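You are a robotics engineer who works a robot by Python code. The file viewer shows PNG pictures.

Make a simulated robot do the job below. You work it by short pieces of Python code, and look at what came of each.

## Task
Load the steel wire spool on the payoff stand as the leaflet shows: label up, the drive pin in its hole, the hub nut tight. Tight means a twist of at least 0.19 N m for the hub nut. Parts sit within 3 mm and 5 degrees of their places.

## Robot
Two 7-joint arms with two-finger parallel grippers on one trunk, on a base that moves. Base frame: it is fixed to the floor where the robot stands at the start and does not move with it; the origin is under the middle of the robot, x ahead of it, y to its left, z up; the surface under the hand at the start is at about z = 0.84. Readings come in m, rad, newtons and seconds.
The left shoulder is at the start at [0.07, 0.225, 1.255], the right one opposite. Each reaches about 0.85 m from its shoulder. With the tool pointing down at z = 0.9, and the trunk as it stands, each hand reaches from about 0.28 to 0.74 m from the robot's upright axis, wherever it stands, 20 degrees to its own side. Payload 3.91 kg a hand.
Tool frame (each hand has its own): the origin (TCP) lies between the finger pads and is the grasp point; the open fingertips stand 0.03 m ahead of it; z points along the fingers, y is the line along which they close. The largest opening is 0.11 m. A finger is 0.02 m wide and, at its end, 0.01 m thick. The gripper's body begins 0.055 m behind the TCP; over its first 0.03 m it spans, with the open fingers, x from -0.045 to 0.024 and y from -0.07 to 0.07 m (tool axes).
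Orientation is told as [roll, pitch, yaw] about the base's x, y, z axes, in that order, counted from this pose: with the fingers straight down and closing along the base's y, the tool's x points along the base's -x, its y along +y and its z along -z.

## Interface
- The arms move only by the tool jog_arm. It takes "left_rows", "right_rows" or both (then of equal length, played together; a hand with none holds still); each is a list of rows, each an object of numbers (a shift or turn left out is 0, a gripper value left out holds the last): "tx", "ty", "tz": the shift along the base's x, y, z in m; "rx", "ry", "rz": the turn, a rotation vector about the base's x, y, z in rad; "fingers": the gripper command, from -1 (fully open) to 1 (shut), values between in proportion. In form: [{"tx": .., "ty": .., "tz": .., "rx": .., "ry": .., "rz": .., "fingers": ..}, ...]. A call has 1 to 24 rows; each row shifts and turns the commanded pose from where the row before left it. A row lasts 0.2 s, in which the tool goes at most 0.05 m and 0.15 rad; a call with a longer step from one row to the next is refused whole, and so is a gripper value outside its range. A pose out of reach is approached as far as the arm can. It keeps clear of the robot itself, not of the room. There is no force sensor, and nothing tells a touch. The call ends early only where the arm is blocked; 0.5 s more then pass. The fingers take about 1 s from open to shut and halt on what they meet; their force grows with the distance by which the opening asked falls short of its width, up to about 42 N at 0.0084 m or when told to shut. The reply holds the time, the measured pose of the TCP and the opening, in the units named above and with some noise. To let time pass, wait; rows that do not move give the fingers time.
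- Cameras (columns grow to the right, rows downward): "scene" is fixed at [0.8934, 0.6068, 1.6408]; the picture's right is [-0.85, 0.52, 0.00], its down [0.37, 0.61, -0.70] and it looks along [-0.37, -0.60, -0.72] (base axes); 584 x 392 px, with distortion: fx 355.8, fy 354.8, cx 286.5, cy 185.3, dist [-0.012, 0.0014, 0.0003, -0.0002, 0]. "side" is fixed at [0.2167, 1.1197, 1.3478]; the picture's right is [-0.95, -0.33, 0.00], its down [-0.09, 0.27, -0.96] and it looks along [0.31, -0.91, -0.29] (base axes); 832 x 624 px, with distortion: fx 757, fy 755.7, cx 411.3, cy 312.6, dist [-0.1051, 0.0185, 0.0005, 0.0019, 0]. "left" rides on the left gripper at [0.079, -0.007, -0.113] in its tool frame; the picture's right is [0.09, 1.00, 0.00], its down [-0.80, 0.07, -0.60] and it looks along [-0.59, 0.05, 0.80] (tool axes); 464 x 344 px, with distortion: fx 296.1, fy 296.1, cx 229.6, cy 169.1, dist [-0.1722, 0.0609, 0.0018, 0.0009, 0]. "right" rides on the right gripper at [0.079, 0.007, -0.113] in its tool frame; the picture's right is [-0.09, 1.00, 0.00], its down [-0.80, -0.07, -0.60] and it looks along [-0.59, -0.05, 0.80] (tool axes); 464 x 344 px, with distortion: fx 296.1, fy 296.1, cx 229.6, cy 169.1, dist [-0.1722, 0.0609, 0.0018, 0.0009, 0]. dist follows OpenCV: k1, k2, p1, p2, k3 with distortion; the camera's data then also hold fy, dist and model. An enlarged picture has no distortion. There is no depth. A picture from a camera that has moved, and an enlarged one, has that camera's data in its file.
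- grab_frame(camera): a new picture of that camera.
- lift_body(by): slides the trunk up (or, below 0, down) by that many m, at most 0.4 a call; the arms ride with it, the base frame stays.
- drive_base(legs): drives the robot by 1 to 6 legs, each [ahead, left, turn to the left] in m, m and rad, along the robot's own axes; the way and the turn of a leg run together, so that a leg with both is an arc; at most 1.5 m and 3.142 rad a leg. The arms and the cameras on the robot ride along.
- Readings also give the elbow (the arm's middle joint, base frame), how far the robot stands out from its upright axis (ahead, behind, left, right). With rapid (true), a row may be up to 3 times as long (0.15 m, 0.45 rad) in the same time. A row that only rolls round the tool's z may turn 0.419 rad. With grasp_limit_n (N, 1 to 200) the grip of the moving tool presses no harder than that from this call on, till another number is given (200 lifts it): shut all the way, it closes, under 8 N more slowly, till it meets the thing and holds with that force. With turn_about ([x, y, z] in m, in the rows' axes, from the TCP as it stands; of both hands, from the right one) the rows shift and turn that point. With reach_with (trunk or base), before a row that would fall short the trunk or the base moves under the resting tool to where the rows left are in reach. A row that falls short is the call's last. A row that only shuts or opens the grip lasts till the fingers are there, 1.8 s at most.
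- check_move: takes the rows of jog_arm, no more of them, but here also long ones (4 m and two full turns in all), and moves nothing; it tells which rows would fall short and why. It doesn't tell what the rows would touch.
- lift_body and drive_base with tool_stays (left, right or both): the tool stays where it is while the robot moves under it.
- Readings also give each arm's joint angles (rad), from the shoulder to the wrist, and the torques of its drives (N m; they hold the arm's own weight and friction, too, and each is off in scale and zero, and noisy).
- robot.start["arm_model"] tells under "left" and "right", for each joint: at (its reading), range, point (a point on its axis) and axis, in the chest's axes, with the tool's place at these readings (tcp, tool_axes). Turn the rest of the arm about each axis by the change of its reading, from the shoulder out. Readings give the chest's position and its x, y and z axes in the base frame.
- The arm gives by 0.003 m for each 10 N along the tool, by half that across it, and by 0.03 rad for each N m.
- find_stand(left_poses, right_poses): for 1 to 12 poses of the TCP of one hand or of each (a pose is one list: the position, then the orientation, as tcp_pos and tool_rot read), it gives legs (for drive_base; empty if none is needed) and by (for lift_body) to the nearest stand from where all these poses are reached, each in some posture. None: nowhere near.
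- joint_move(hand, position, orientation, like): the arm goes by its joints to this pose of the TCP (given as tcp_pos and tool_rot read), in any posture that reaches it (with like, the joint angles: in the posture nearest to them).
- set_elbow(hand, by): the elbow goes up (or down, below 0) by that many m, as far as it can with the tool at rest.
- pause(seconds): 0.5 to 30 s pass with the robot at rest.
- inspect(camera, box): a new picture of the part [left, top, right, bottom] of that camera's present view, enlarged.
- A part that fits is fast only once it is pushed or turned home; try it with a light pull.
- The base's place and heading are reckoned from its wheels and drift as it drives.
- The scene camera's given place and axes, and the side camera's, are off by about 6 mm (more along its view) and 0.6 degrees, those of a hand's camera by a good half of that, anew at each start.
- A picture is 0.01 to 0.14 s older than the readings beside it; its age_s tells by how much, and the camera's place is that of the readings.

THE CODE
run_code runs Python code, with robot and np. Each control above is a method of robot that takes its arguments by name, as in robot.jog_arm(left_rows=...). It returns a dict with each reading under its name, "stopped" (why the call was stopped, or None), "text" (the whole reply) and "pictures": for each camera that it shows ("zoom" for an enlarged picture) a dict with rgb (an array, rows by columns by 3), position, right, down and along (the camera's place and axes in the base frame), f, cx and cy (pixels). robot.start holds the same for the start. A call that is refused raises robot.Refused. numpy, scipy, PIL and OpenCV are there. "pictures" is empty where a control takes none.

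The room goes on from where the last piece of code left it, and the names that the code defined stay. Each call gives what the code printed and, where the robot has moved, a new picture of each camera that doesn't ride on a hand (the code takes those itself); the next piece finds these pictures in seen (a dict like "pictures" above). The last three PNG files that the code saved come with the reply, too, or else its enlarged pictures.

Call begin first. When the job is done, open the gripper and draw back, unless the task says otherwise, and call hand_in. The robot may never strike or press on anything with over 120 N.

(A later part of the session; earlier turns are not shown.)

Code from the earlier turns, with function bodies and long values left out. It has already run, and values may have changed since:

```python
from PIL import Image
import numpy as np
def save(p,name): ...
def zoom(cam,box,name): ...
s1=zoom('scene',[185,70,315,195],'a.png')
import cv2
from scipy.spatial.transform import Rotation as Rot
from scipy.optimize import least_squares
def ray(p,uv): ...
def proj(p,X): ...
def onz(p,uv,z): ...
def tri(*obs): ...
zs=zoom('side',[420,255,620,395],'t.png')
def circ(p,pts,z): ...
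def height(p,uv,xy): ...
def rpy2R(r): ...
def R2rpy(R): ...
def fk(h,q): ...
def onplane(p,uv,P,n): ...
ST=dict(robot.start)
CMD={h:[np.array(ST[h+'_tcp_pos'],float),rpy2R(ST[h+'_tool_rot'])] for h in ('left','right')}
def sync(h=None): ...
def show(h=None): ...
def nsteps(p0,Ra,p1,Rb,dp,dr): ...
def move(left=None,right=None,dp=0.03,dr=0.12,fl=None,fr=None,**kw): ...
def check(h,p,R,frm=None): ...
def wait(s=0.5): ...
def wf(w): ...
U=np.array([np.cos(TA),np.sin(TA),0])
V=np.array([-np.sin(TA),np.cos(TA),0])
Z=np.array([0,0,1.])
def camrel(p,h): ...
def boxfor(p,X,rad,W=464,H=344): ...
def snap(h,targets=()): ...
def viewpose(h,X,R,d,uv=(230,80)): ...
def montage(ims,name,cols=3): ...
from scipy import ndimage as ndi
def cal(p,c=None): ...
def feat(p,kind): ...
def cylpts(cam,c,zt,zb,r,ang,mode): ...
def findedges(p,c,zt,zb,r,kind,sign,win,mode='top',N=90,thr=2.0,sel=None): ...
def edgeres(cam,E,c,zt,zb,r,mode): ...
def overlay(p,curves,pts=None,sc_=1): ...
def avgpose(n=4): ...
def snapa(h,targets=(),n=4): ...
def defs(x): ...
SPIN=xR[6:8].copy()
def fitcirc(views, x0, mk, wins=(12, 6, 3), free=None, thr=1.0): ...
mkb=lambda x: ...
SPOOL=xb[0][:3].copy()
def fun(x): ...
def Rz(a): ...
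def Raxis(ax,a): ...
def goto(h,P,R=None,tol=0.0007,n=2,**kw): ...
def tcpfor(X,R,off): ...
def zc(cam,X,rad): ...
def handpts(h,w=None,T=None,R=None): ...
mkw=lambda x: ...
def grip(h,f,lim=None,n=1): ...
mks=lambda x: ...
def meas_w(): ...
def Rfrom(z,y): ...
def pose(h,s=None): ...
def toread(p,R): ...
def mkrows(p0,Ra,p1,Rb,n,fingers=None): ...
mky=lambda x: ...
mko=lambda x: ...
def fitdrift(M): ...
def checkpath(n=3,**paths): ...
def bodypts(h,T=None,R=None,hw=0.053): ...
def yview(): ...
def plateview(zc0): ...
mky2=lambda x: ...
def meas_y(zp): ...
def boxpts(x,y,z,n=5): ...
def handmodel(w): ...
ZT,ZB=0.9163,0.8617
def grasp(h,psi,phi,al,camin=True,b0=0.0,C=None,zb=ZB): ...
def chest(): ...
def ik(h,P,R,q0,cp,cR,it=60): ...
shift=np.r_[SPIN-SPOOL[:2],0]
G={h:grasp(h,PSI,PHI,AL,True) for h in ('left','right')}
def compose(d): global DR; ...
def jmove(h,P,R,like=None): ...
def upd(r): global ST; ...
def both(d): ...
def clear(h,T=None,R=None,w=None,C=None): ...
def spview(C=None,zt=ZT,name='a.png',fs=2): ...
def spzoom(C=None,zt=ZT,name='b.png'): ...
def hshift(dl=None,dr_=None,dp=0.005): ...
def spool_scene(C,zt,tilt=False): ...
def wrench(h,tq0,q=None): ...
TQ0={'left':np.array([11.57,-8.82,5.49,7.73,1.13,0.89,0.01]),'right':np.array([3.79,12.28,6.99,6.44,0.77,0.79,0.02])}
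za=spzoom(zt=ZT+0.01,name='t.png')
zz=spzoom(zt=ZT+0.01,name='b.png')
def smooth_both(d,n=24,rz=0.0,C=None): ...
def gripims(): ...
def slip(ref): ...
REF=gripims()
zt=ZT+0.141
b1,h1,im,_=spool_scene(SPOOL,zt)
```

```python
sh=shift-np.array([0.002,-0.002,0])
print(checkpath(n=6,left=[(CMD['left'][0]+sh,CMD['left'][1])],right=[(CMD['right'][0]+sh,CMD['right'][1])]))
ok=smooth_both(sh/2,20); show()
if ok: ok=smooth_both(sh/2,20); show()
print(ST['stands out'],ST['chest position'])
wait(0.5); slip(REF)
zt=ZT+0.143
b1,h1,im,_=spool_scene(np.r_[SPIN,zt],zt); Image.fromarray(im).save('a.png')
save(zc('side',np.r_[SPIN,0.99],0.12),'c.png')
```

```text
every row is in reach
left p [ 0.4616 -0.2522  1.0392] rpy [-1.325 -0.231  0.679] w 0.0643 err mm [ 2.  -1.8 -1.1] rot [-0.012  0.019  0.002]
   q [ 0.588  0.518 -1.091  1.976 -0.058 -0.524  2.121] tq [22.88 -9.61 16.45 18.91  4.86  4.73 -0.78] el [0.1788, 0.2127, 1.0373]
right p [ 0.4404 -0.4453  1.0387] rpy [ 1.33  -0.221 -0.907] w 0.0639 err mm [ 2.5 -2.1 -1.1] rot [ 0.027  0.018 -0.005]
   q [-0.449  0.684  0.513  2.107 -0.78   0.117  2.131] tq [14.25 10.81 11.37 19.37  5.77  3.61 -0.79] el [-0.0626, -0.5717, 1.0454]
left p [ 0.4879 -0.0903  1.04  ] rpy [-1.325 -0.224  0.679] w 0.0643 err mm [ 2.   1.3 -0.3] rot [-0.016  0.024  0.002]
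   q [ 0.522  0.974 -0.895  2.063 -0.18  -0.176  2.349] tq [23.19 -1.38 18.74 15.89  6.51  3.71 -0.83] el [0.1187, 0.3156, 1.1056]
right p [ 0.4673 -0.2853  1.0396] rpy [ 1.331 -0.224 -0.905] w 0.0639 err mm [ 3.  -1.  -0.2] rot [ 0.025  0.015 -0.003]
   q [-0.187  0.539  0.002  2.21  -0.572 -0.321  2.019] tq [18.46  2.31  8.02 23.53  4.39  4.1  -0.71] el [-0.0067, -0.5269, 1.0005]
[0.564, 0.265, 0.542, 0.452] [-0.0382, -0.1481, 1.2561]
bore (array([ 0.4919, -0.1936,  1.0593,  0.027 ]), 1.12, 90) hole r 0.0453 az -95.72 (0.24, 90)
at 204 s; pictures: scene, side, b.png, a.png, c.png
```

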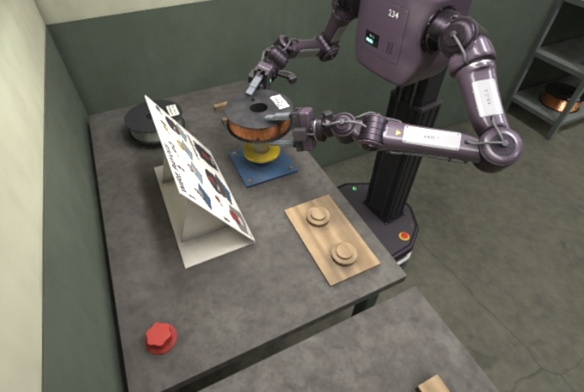

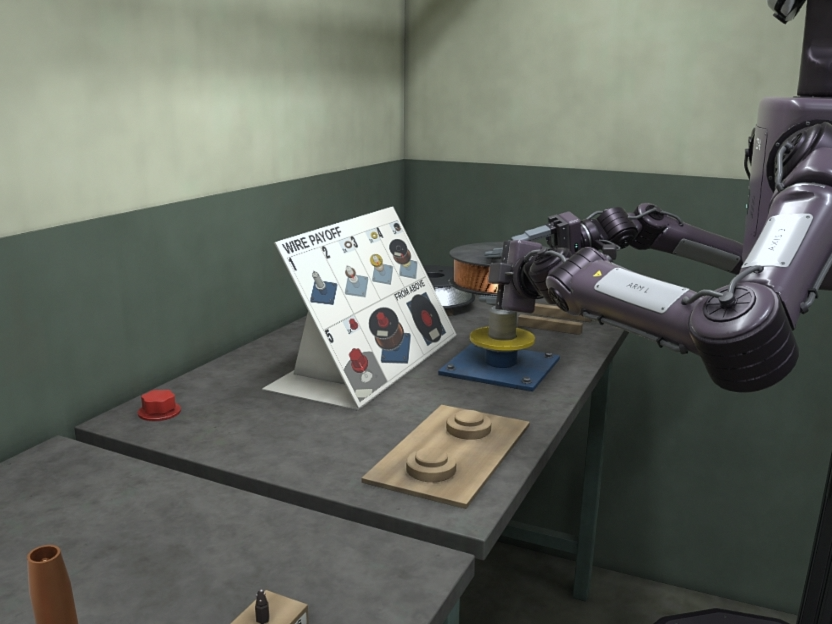

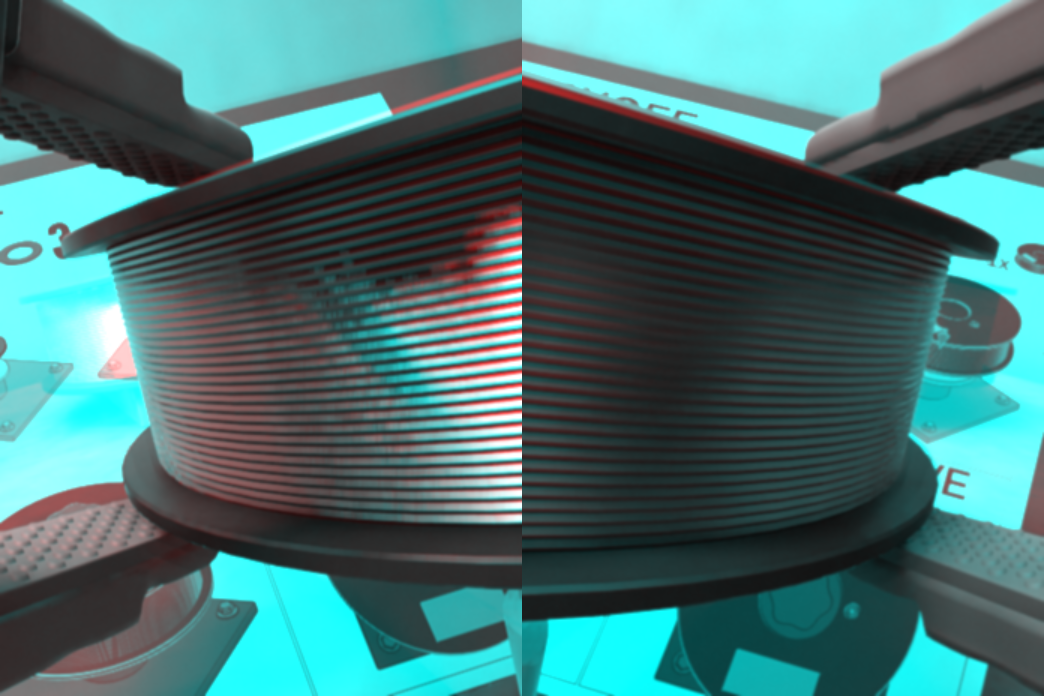

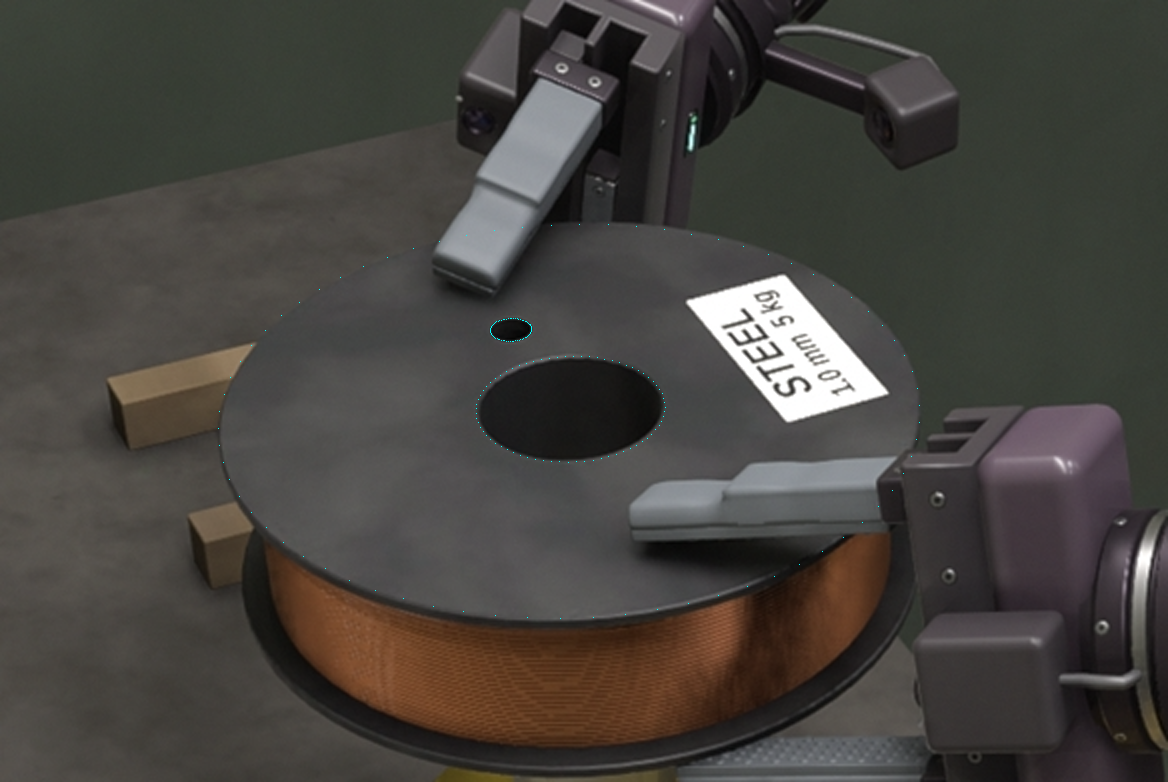

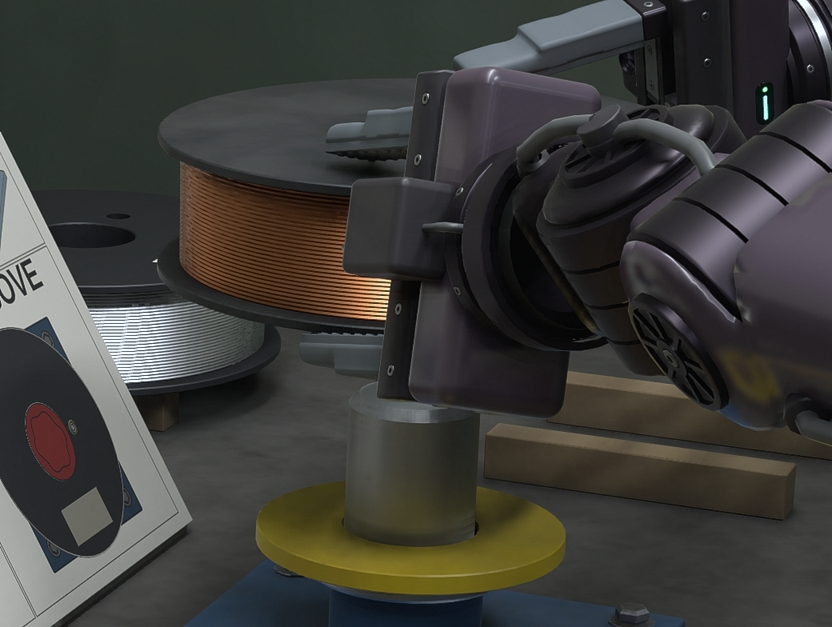

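```python
smooth_both(-Z*0.041,12); show(); wait(0.5)
def ringpts(x,dz,r,ang,off=(0,0)):
    Q=Rot.from_rotvec([x[3],x[4],0]).as_matrix()
    return x[:3]+np.c_[off[0]+r*np.cos(ang),off[1]+r*np.sin(ang),np.full(len(ang),dz)]@Q.T
def edges3(p,fn,kind,sign,win,ang,thr=1.0):
    cam=cal(p); X=fn(ang,0); uv=proj(cam,X); tg=proj(cam,fn(ang+1e-3,0))-uv
    nn=np.c_[tg[:,1],-tg[:,0]]; nn/=np.linalg.norm(nn,axis=1)[:,None]; nn*=np.sign((nn*(proj(cam,fn(ang,1e-4))-uv)).sum(1))[:,None]
    F=feat(p,kind); s=np.arange(-win,win+.01,0.25); res=[]; H,W=F.shape
    for i in range(len(ang)):
        q=uv[i]+s[:,None]*nn[i]
        if q.min()<1 or q[:,0].max()>W-2 or q[:,1].max()>H-2: continue
        f=ndi.map_coordinates(F,[q[:,1],q[:,0]],order=1); g=np.gradient(ndi.gaussian_filter1d(f,2,mode='nearest'),0.25)
        g=np.abs(g) if sign==0 else g*sign; k=np.argmax(g)
        if g[k]>thr and 0<k<len(s)-1: res.append((ang[i],*q[k],*nn[i]))
    return np.array(res).reshape(-1,5)
def drawpts(p,X,sc_=2,gam=0.7):
    im=cv2.resize((255*(np.asarray(p['rgb'])/255.)**gam).astype(np.uint8),None,fx=sc_,fy=sc_,interpolation=cv2.INTER_CUBIC)
    for u in (proj(cal(p),X)+.5)*sc_-.5:
        if abs(u).max()<5000: cv2.circle(im,(int(round(u[0])),int(round(u[1]))),1,(0,255,255),-1)
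    return im
AA=np.linspace(0,2*np.pi,60,endpoint=False)
def spoolpts(x): return np.r_[ringpts(x,0,0.1,AA),ringpts(x,-0.055,0.1,AA),ringpts(x,0,0.0267,AA[::2])]
def spinpts(c): return np.r_[np.c_[c[0]+0.025*np.cos(AA[::3]),c[1]+0.025*np.sin(AA[::3]),np.full(20,0.953)],np.c_[c[0]+0.025*np.cos(AA[::3]),c[1]+0.025*np.sin(AA[::3]),np.full(20,0.9025)]]
SF,e=tri((cal(zs),(345,210)),(cal(s1),(324,193))); print('stud by fixed cams',SF,e)
zt=ZT+0.102
b1,h1,im,zS=spool_scene(np.r_[SPIN,zt],zt)
zD=zc('side',np.r_[SPIN,0.975]+U*0.03,0.075)
x=np.r_[b1[:3],0,0]
Image.fromarray(drawpts(zS,spoolpts(x))).save('a.png')
Image.fromarray(drawpts(zD,np.r_[spoolpts(x),spinpts(SF)],1.5)).save('b.png')
ims=[]; HV={}
for h in G:
    HV[h]=snap(h)[0]; ims.append(np.rot90(drawpts(HV[h],np.r_[spoolpts(x),spinpts(SPIN)])[:460],-1 if h=='left' else 1).copy())
montage(ims,'c.png',2)
```

```text
left p [ 0.4896 -0.0898  0.9984] rpy [-1.326 -0.225  0.676] w 0.0643 err mm [ 3.7  1.8 -0.9] rot [-0.016  0.023 -0.001]
   q [ 0.475  0.937 -0.944  1.981 -0.108 -0.115  2.258] tq [23.46 -1.82 18.6  16.78  6.37  4.09 -0.78] el [0.1168, 0.3094, 1.091]
right p [ 0.466  -0.285   0.9977] rpy [ 1.329 -0.226 -0.91 ] w 0.0639 err mm [ 1.7 -0.7 -1.1] rot [ 0.022  0.015 -0.008]
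   q [-0.234  0.504 -0.038  2.129 -0.503 -0.253  1.895] tq [16.97  1.61  6.58 25.62  3.33  4.44 -0.76] el [-0.0197, -0.5174, 0.9981]
stud by fixed cams [ 0.4915 -0.1925  0.9724] [0.0, 0.0]
bore (array([ 0.4929, -0.1929,  1.0183,  0.027 ]), 1.02, 90) hole r 0.0453 az -95.95 (0.25, 90)
at 207 s; pictures: scene, side, a.png, b.png, c.png
```

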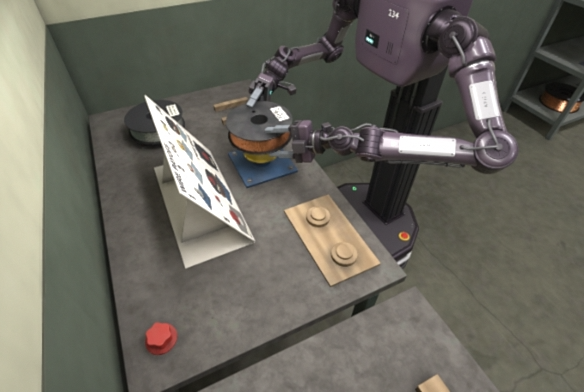

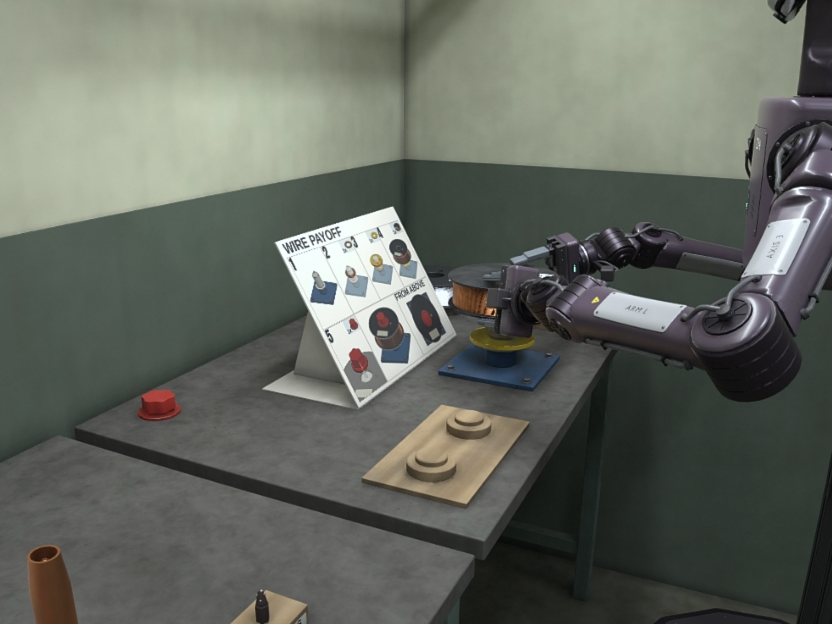

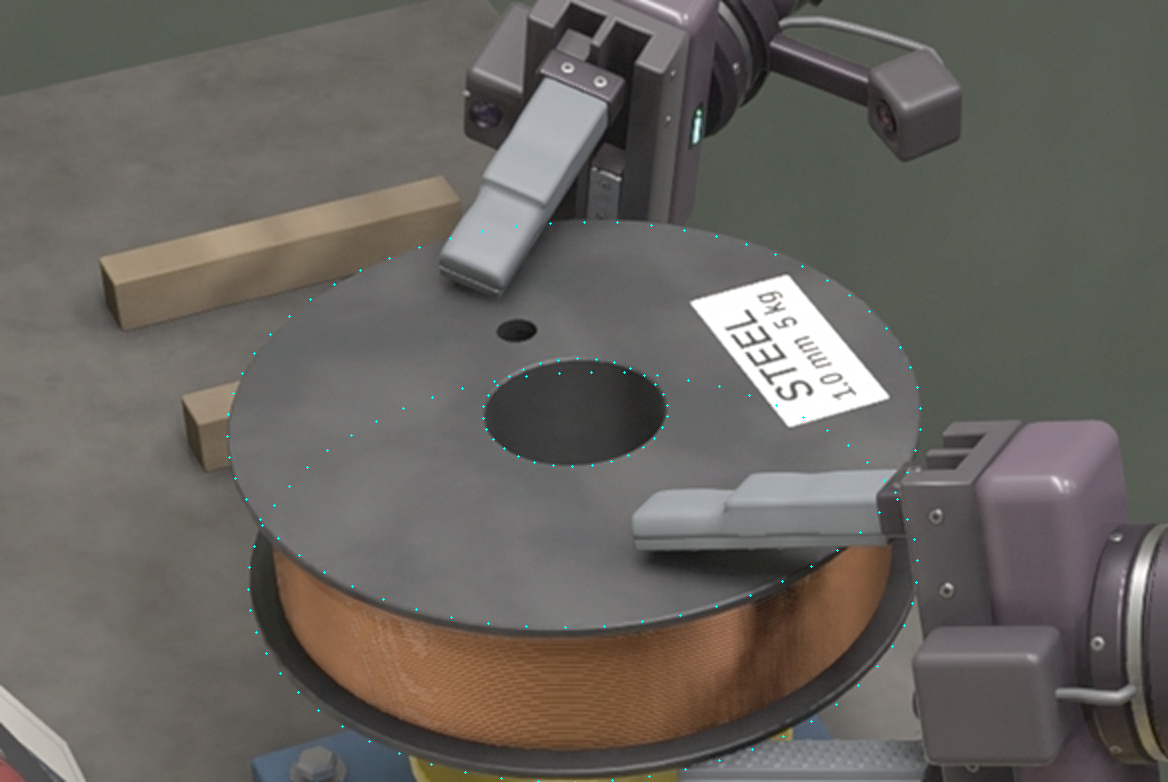

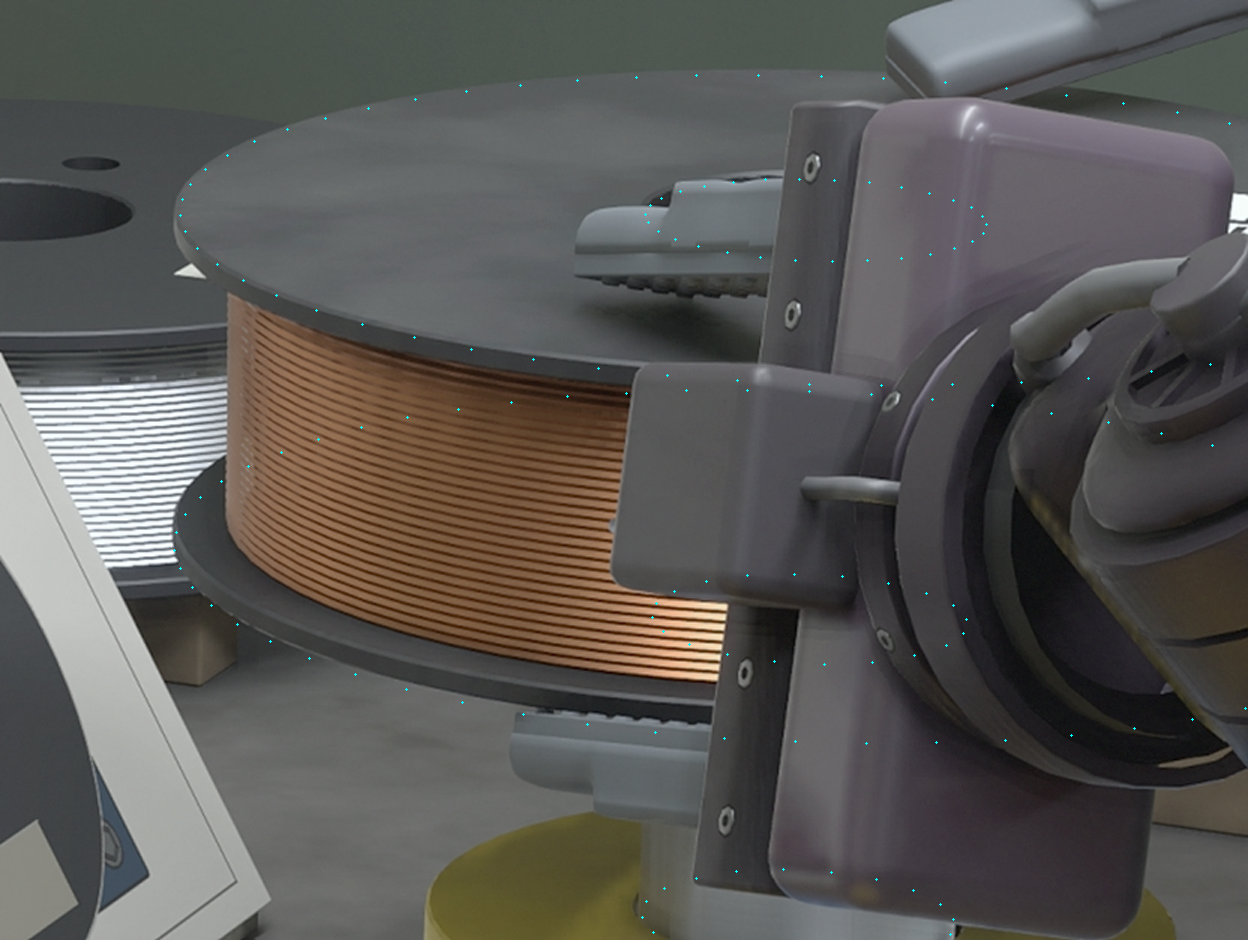

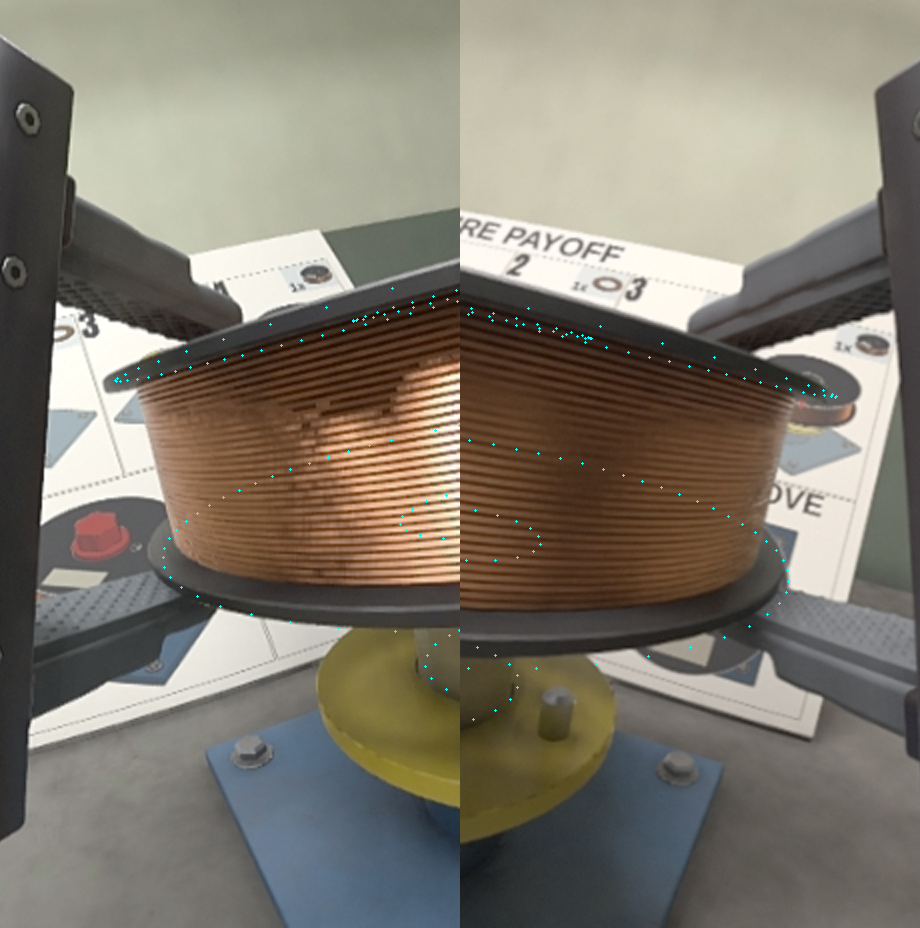

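```python
def azs(a,b,n=25): return np.radians(np.linspace(a,b,n))
def fitspool(x,zS,zD):
    specs=[(zS,0,0.0268,'gray',1,azs(0,354,60)),(zS,0,0.1002,'gray',0,azs(-85,-25,20)),(zS,0,0.1002,'gray',0,azs(160,230,20)),(zS,0,0.0995,'gray',-1,azs(20,100,20)),
           (zD,0,0.1002,'gray',0,azs(-60,-5,20)),(zD,0,0.0995,'gray',-1,azs(30,80,20)),(zD,-0.0548,0.0998,'gray',1,azs(35,65,12))]
    for win in (6,4,3):
        EE=[edges3(p,lambda a,dr,dz=dz,r=r:ringpts(x,dz,r+dr,a),k,sg,win,ang,0.4) for p,dz,r,k,sg,ang in specs]
        def fun(y): return np.concatenate([((proj(cal(p),ringpts(y,dz,r,E[:,0]))-E[:,1:3])*E[:,3:5]).sum(1) for (p,dz,r,k,sg,ang),E in zip(specs,EE)])
        s=least_squares(fun,x,loss='soft_l1',f_scale=0.5,x_scale=0.001); x=s.x
    print('spool',x,'tilt deg',np.degrees(x[3:]),[len(E) for E in EE],np.median(abs(s.fun)))
    return x
x=fitspool(x,zS,zD)
bot=ringpts(x,-0.055,0,np.array([0.]))[0]; print('bottom centre',bot,'minus stud',bot[:2]-SF[:2])
xh=fitcirc([zS],[*(x[:2]-0.045*V[:2]),x[2],0.0061],mkb,(6,4,3),free=[0,1])[0]; d=xh[:2]-x[:2]; print(np.linalg.norm(d),np.degrees(np.arctan2(d[1],d[0])))
Image.fromarray(drawpts(zD,np.r_[spoolpts(x),spinpts(SF)],1.5)).save('b.png')
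```

```text
spool [ 0.4936 -0.1907  1.0197 -0.0006  0.0085] tilt deg [-0.0325  0.4891] [60, 20, 20, 20, 20, 20, 6] 0.6343620349386578
bottom centre [ 0.4932 -0.1907  0.9647] minus stud [0.0017 0.0018]
0.045563501168008856 -95.63595933641463
at 207 s; pictures: b.png
```

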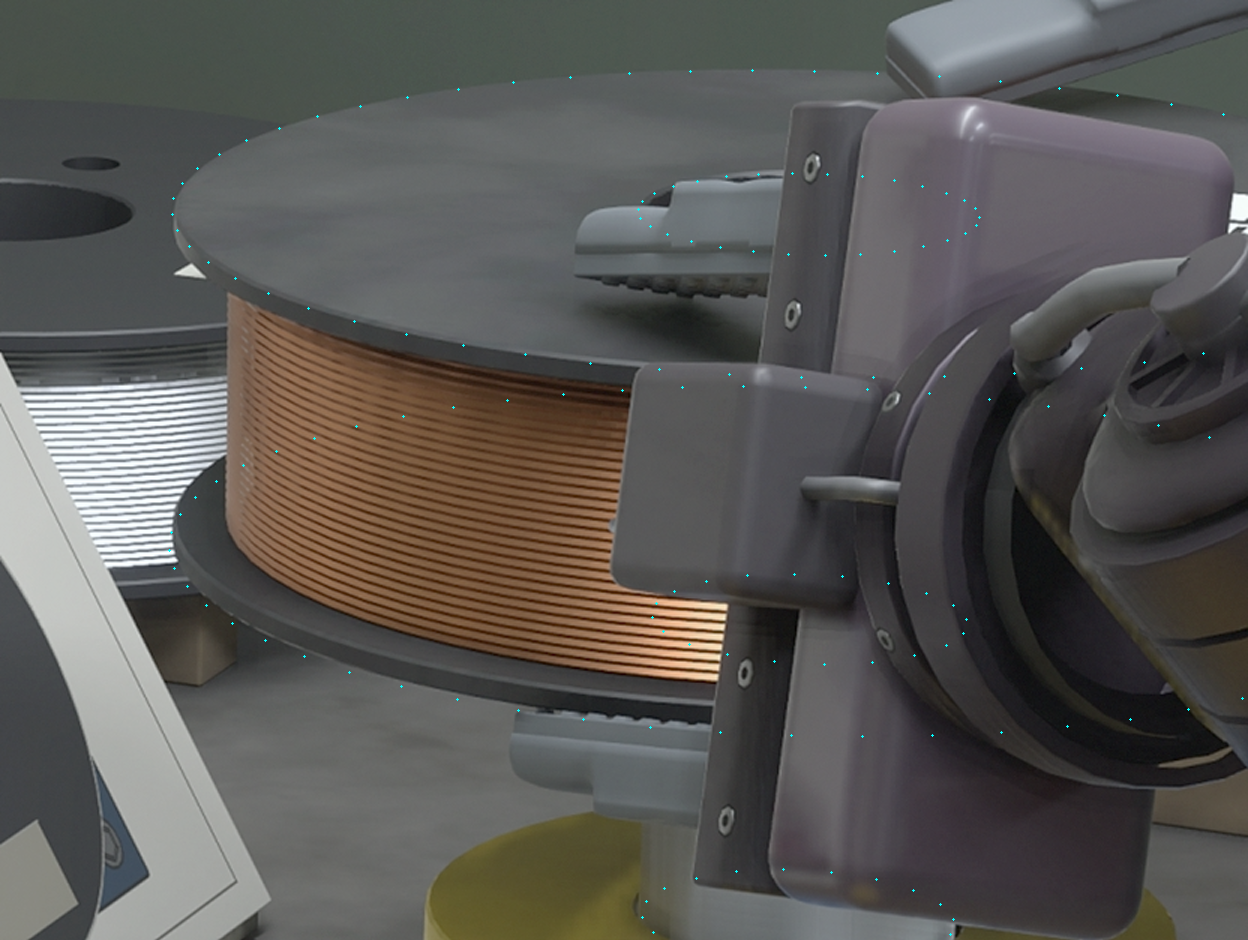

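```python
smooth_both(np.array([-0.0017,-0.001,-0.002]),4); wait(0.5)
TQ1={h:np.array(ST[h+'_joint torques']) for h in G}
def stepdown(dz,n=4):
    ok=smooth_both(-Z*dz,n)
    W_={h:wrench(h,TQ1[h])[0] for h in G}
    print(round(CMD['left'][0][2],4),[np.round((pose(h)[0]-CMD[h][0])*1000,1) for h in G],W_['left'],W_['right'])
    return ok and (W_['left'][2]+W_['right'][2])>-22
for dz in (0.006,0.005,0.005,0.01,0.015):
    if not stepdown(dz): print('load fell'); break
zt=x[2]-(0.9993-CMD['left'][0][2]); print(zt)
wait(0.5)
b1,h1,im,zS=spool_scene(np.r_[SPIN,zt],zt); Image.fromarray(im).save('a.png')
ims=[]
for h in G:
    HV[h]=snap(h)[0]; ims.append(np.rot90(drawpts(HV[h],spinpts(SPIN))[:460],-1 if h=='left' else 1).copy())
montage(ims,'c.png',2)
```

```text
0.9913 [array([ 1.4,  1. , -1.9]), array([ 2.7, -0.8,  0. ])] [-1.5  1.5 -1.5] [2.2 1.7 0.1]
0.9863 [array([ 1.7,  0.5, -2.1]), array([ 2.7, -1.6,  1.2])] [-0.6 -0.3 -3.2] [ 0.3  1.3 -3.2]
0.9813 [array([ 2.2,  1.2, -1.3]), array([ 3.5, -2.8, -1.6])] [-2.2  0.7 -0.1] [-2.9  2.  -1. ]
0.9713 [array([ 2.5,  0.9, -1.2]), array([ 2.4, -1.9, -0.8])] [-2.3 -1.   0. ] [ 0.1  1.6 -2.8]
0.9563 [array([ 2.4,  1. , -1.5]), array([ 2.8, -0.9,  0.5])] [-1.7 -0.3 -1.3] [-4.3  1.5  2.7]
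0.9767197031072669
bore (array([ 0.4916, -0.1904,  0.9767,  0.027 ]), 0.6, 68) hole r 0.0463 az -96.2 (0.25, 90)
at 214 s; pictures: scene, side, a.png, c.png
```

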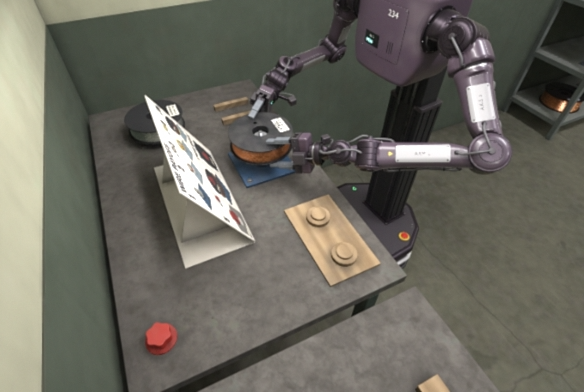

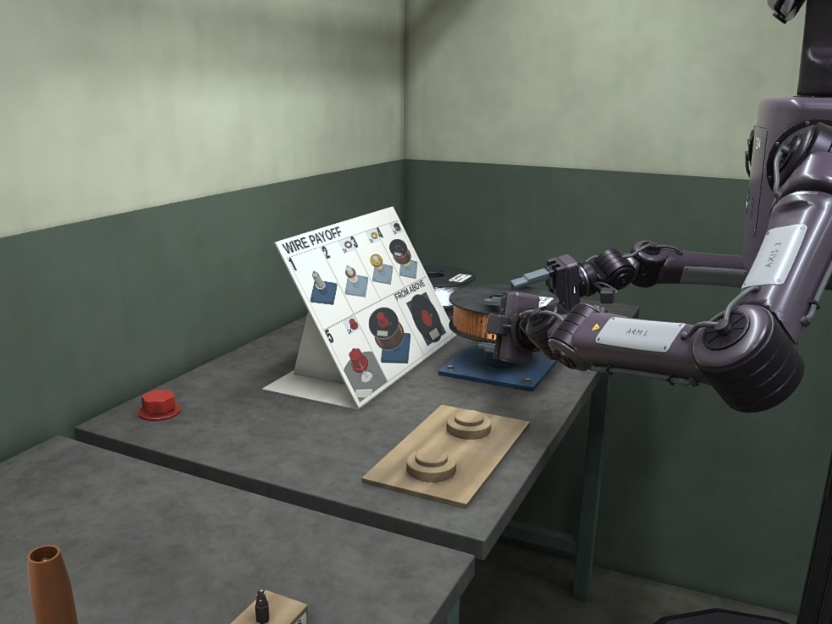

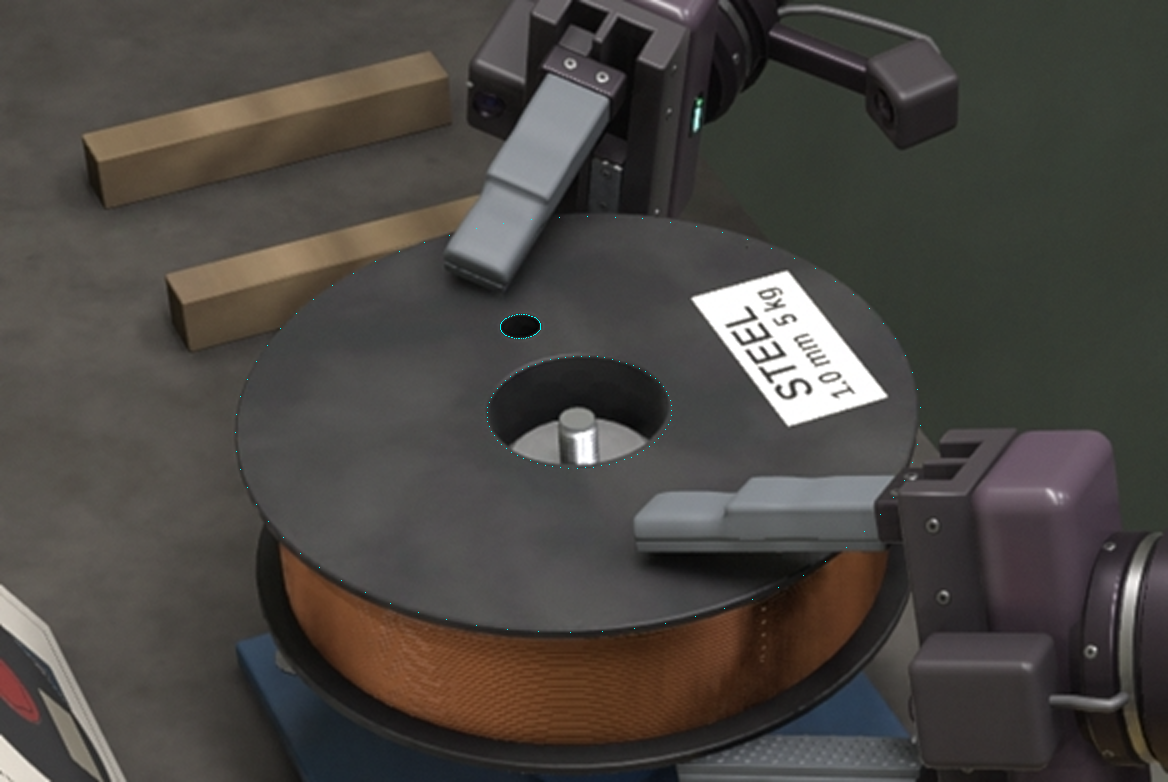

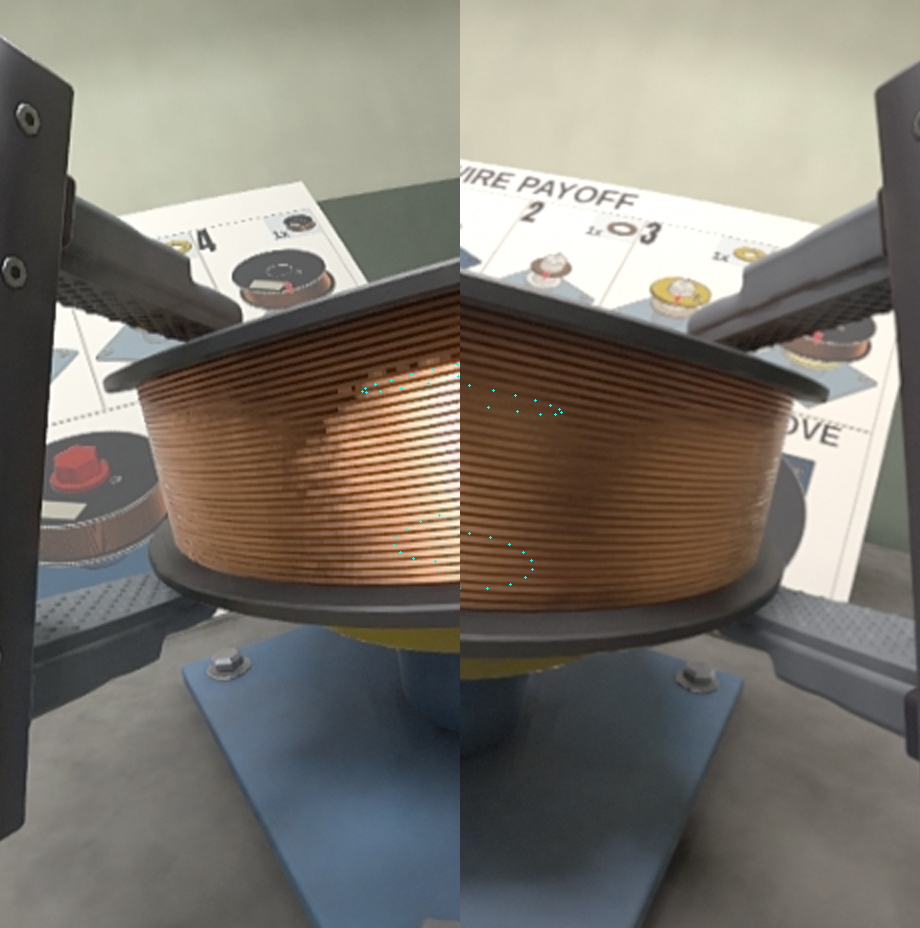

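```python
z_start=CMD['left'][0][2]
TQ1={h:np.array(ST[h+'_joint torques']) for h in G}
for dz in (0.004,0.002,0.002,0.003,0.003,0.003,0.002,0.002,0.002):
    if not stepdown(dz,3): print('load fell'); break
print('went',z_start-CMD['left'][0][2]); show()
wait(0.5)
zt=0.9575
b1,h1,im,zS=spool_scene(np.r_[SPIN,zt],zt); Image.fromarray(im).save('a.png')
zD=zc('side',np.r_[SPIN,0.92]+U*0.03,0.075); save(zD,'b.png')
```

```text
0.9523 [array([ 2.5,  2. , -0.8]), array([ 3.1, -1.2, -0.7])] [ 1.5 -0.6  0.9] [1.7 0.2 0.4]
0.9503 [array([ 3.7,  1.6, -1.1]), array([ 2.2, -1. , -1.1])] [ 1.1 -0.7 -0.2] [ 4.  -0.3 -0.2]
0.9483 [array([ 2.8,  1.1, -1.5]), array([ 2.4,  0. , -0.5])] [ 3.  -1.4 -1.7] [ 2.4  0.3 -0.9]
0.9453 [array([ 2.2,  0.5, -2.3]), array([ 2.5, -1.6, -1.2])] [ 4.  -1.3 -3.6] [ 3.7  1.4 -1.3]
0.9423 [array([ 3.1,  1. , -1.6]), array([ 3.6, -0.5, -1.6])] [1.7 1.  1.8] [-1.4  0.2  1.2]
0.9393 [array([ 3.7,  1.7, -2.1]), array([ 3.2, -0.7, -1.4])] [ 1.3  0.2 -0.7] [ 4.7  2.7 -2.8]
0.9373 [array([ 1.9,  1.3, -1.1]), array([ 1.7, -1.5, -0.7])] [ 5.8 -1.7 -2.2] [ 5.3  2.  -5.3]
0.9353 [array([1.5, 1.1, 0.8]), array([ 2.1, -1.5,  0.4])] [ 2.6  0.2 -4.9] [ 7.1  1.1 -7.7]
0.9333 [array([1.5, 1.2, 2.7]), array([ 2.1, -1.4,  2.5])] [  5.1  -1.3 -10. ] [  5.1   1.7 -11. ]
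went 0.02300000000000002
left p [ 0.4857 -0.0914  0.936 ] rpy [-1.335 -0.239  0.674] w 0.0643 err mm [1.5 1.2 2.7] rot [-0.014  0.006 -0.005]
   q [ 0.41   0.866 -1.004  1.841 -0.012 -0.014  2.135] tq [18.87  0.15 13.77 13.52  4.22  2.98 -0.49] el [0.1091, 0.2958, 1.0701]
right p [ 0.4647 -0.2867  0.9353] rpy [ 1.337 -0.228 -0.908] w 0.0639 err mm [ 2.1 -1.4  2.5] rot [ 0.025  0.008 -0.004]
   q [-0.271  0.468 -0.098  1.981 -0.428 -0.115  1.749] tq [13.6   2.01  5.16 21.89  2.1   3.44 -0.74] el [-0.0328, -0.5066, 0.9916]
bore (array([ 0.4908, -0.1916,  0.9575,  0.027 ]), 0.22, 52) hole r 0.0465 az -96.54 (0.25, 90)
at 223 s; pictures: scene, side, a.png, b.png
```

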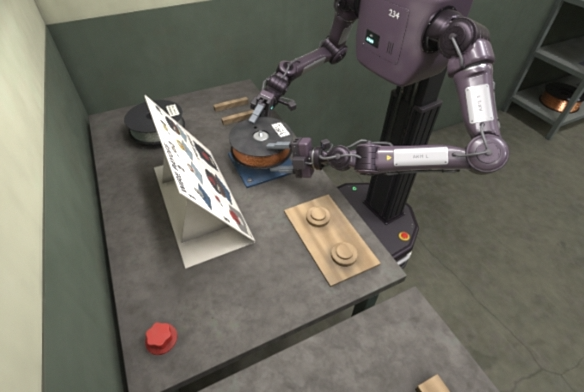

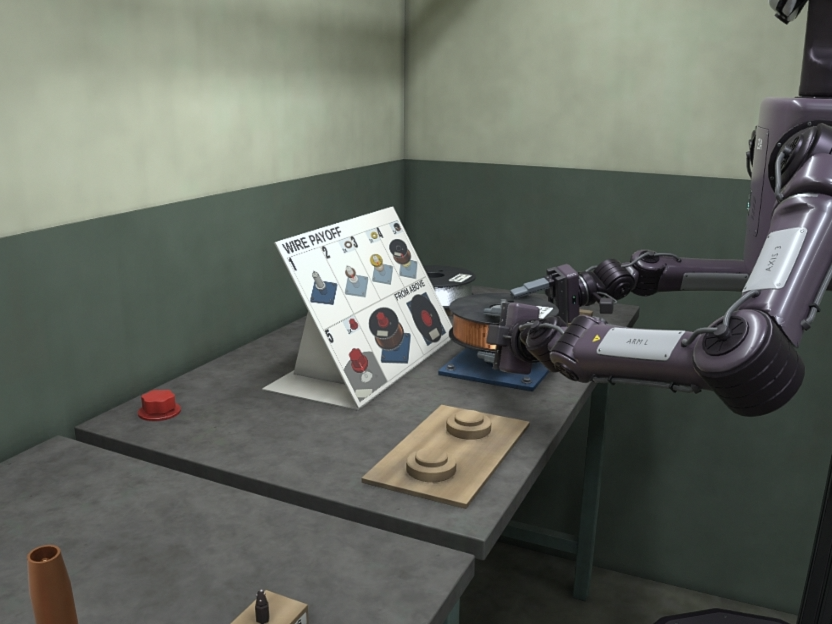

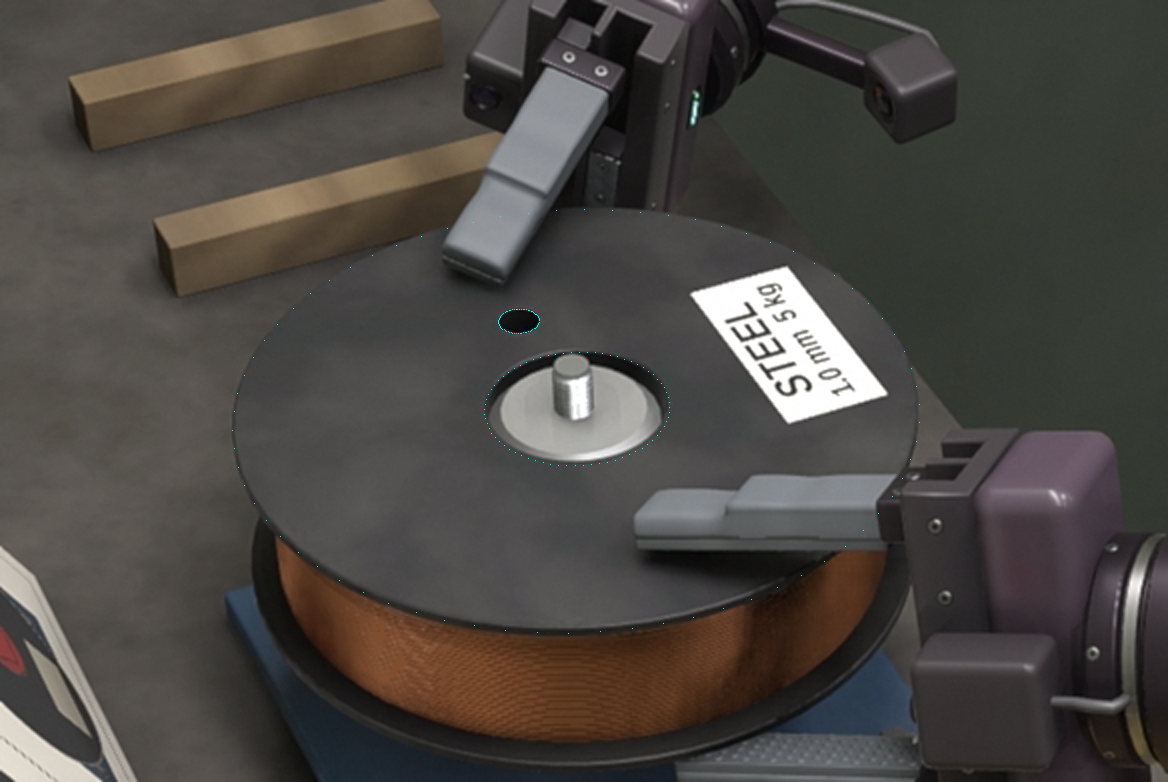

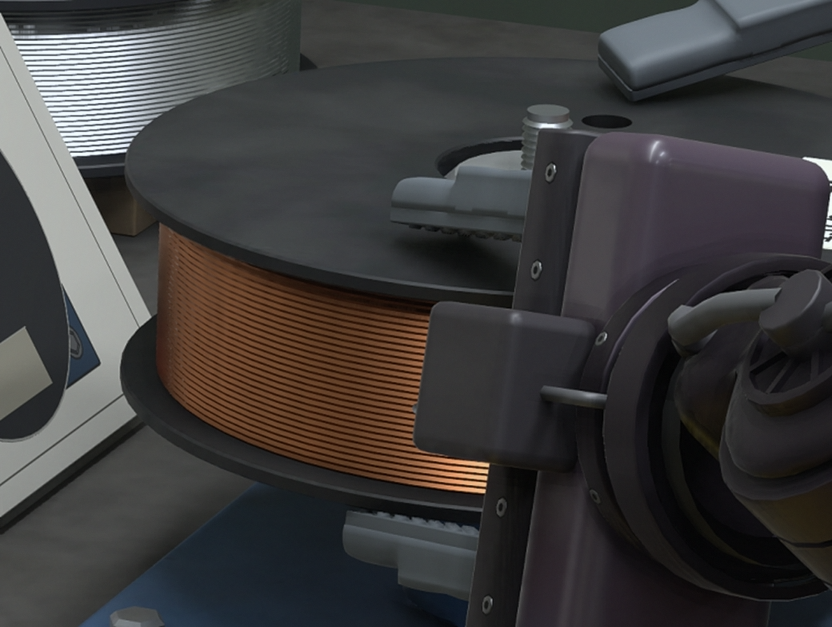

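```python
stepdown(0.0025,3)
r=upd(robot.jog_arm(left_rows=[dict(fingers=wf(0.082))],right_rows=[dict(fingers=wf(0.082))])); wait(1); show()
sync()
C=np.r_[SPIN,0.9575]
for h in G: print(clear(h,C=C))
zz=spzoom(C=C,zt=0.9575,name='b.png')
```

```text
0.9308 [array([1.4, 1.3, 5. ]), array([ 2.1, -1.4,  4.9])] [  4.    0.5 -21.7] [ 11.9   3.7 -19.1]
left p [ 0.4877 -0.0899  0.9324] rpy [-1.329 -0.255  0.677] w 0.0821 err mm [3.5 2.7 1.6] rot [ 0.    -0.003 -0.001]
   q [ 0.414  0.852 -1.009  1.82  -0.012 -0.014  2.117] tq [10.83  3.96  7.59  6.57  1.4   0.67 -0.03] el [0.1143, 0.291, 1.068]
right p [ 0.4612 -0.2842  0.9306] rpy [ 1.33  -0.251 -0.898] w 0.0819 err mm [-1.4  1.1  0.3] rot [ 0.003 -0.001  0.004]
   q [-0.264  0.469 -0.11   1.962 -0.422 -0.115  1.719] tq [ 6.25  3.31  4.11 10.59  0.78  0.87  0.05] el [-0.0301, -0.5065, 0.9904]
{'f-': (0.1215, 0.057, -0.079), 'f+': (0.035, 0.0886, -0.047), 'body': (0.0455, 0.1234, -0.036), 'cam': (0.0615, 0.1731, -0.056), 'wrist': (0.08, 0.2048, 0.017)}
{'f-': (0.0333, 0.0833, -0.292), 'f+': (0.1197, 0.0522, -0.259), 'body': (0.0437, 0.1224, -0.335), 'cam': (0.06, 0.1738, -0.289), 'wrist': (0.0781, 0.2039, -0.416)}
at 226 s; pictures: scene, side, b.png
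```

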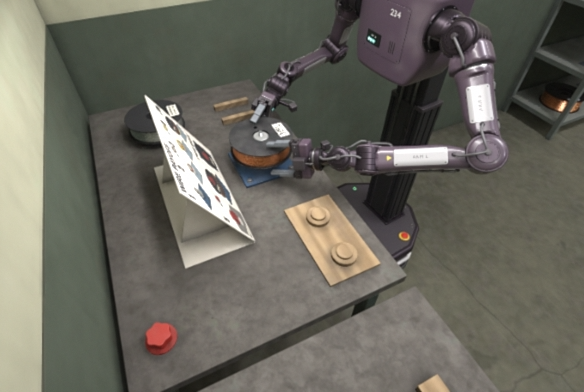

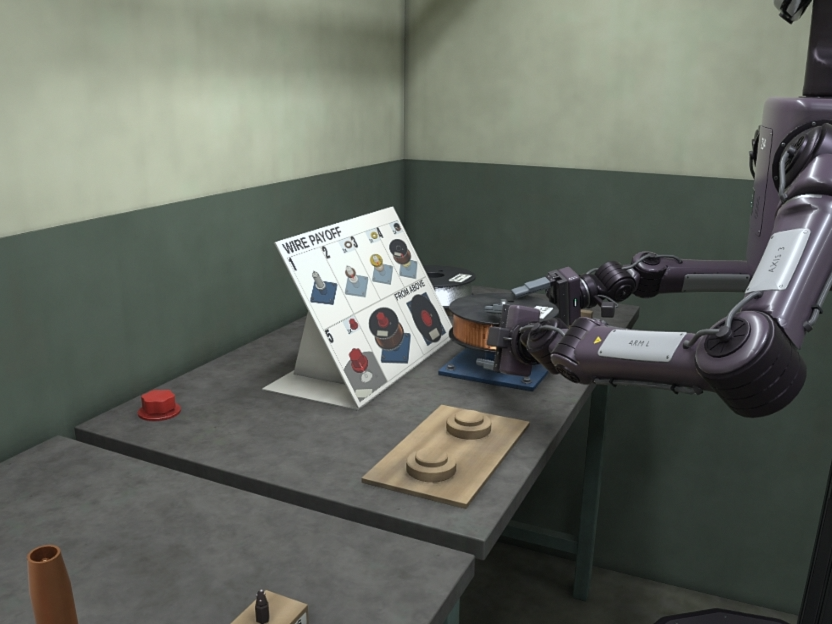

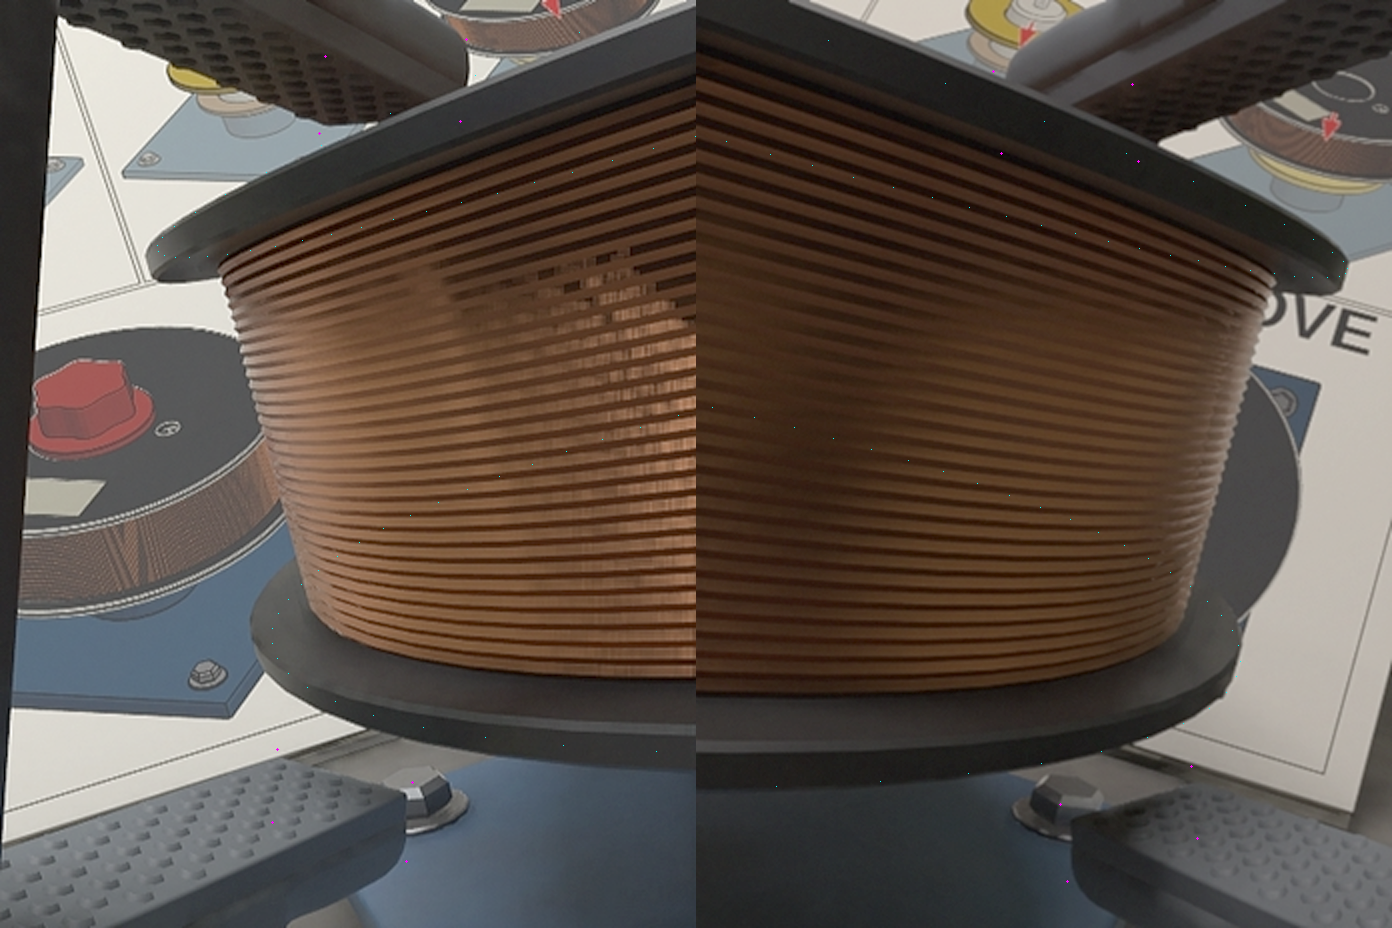

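```python
hshift(Z*0.004,Z*0.0055,dp=0.003)
hshift(-U*0.07+V*0.06,-U*0.07-V*0.06,dp=0.012); show()
for h in G: print(clear(h,C=C))
zD=zc('side',np.r_[SPIN,0.92],0.10); save(zD,'a.png')
save(zc('scene',np.r_[SPIN,0.93],0.12),'b.png')
```

```text
left p [ 0.4219 -0.0256  0.9369] rpy [-1.329 -0.255  0.677] w 0.0821 err mm [-2.9 -3.1  0.5] rot [0. 0. 0.]
   q [ 0.216  1.14  -0.965  2.011  0.126  0.093  2.149] tq [ 7.63  7.2   6.99  6.16  1.52  0.76 -0.08] el [0.0576, 0.346, 1.1236]
right p [ 0.3862 -0.3386  0.9354] rpy [ 1.33  -0.251 -0.898] w 0.0819 err mm [ 1.3 -2.6 -0.7] rot [0. 0. 0.]
   q [-0.609  0.564  0.106  2.131 -0.421  0.045  1.759] tq [2.55 4.33 3.99 9.91 0.86 0.74 0.07] el [-0.1081, -0.5365, 1.0405]
{'f-': (0.126, 0.1352, -0.022), 'f+': (0.0395, 0.1625, 0.01), 'body': (0.05, 0.2133, 0.021), 'cam': (0.066, 0.2651, 0.001), 'wrist': (0.0845, 0.2947, 0.074)}
{'f-': (0.0381, 0.1632, -0.355), 'f+': (0.1245, 0.1362, -0.322), 'body': (0.0485, 0.2144, -0.397), 'cam': (0.0648, 0.2662, -0.352), 'wrist': (0.0829, 0.2958, -0.479)}
at 230 s; pictures: scene, side, a.png, b.png
```

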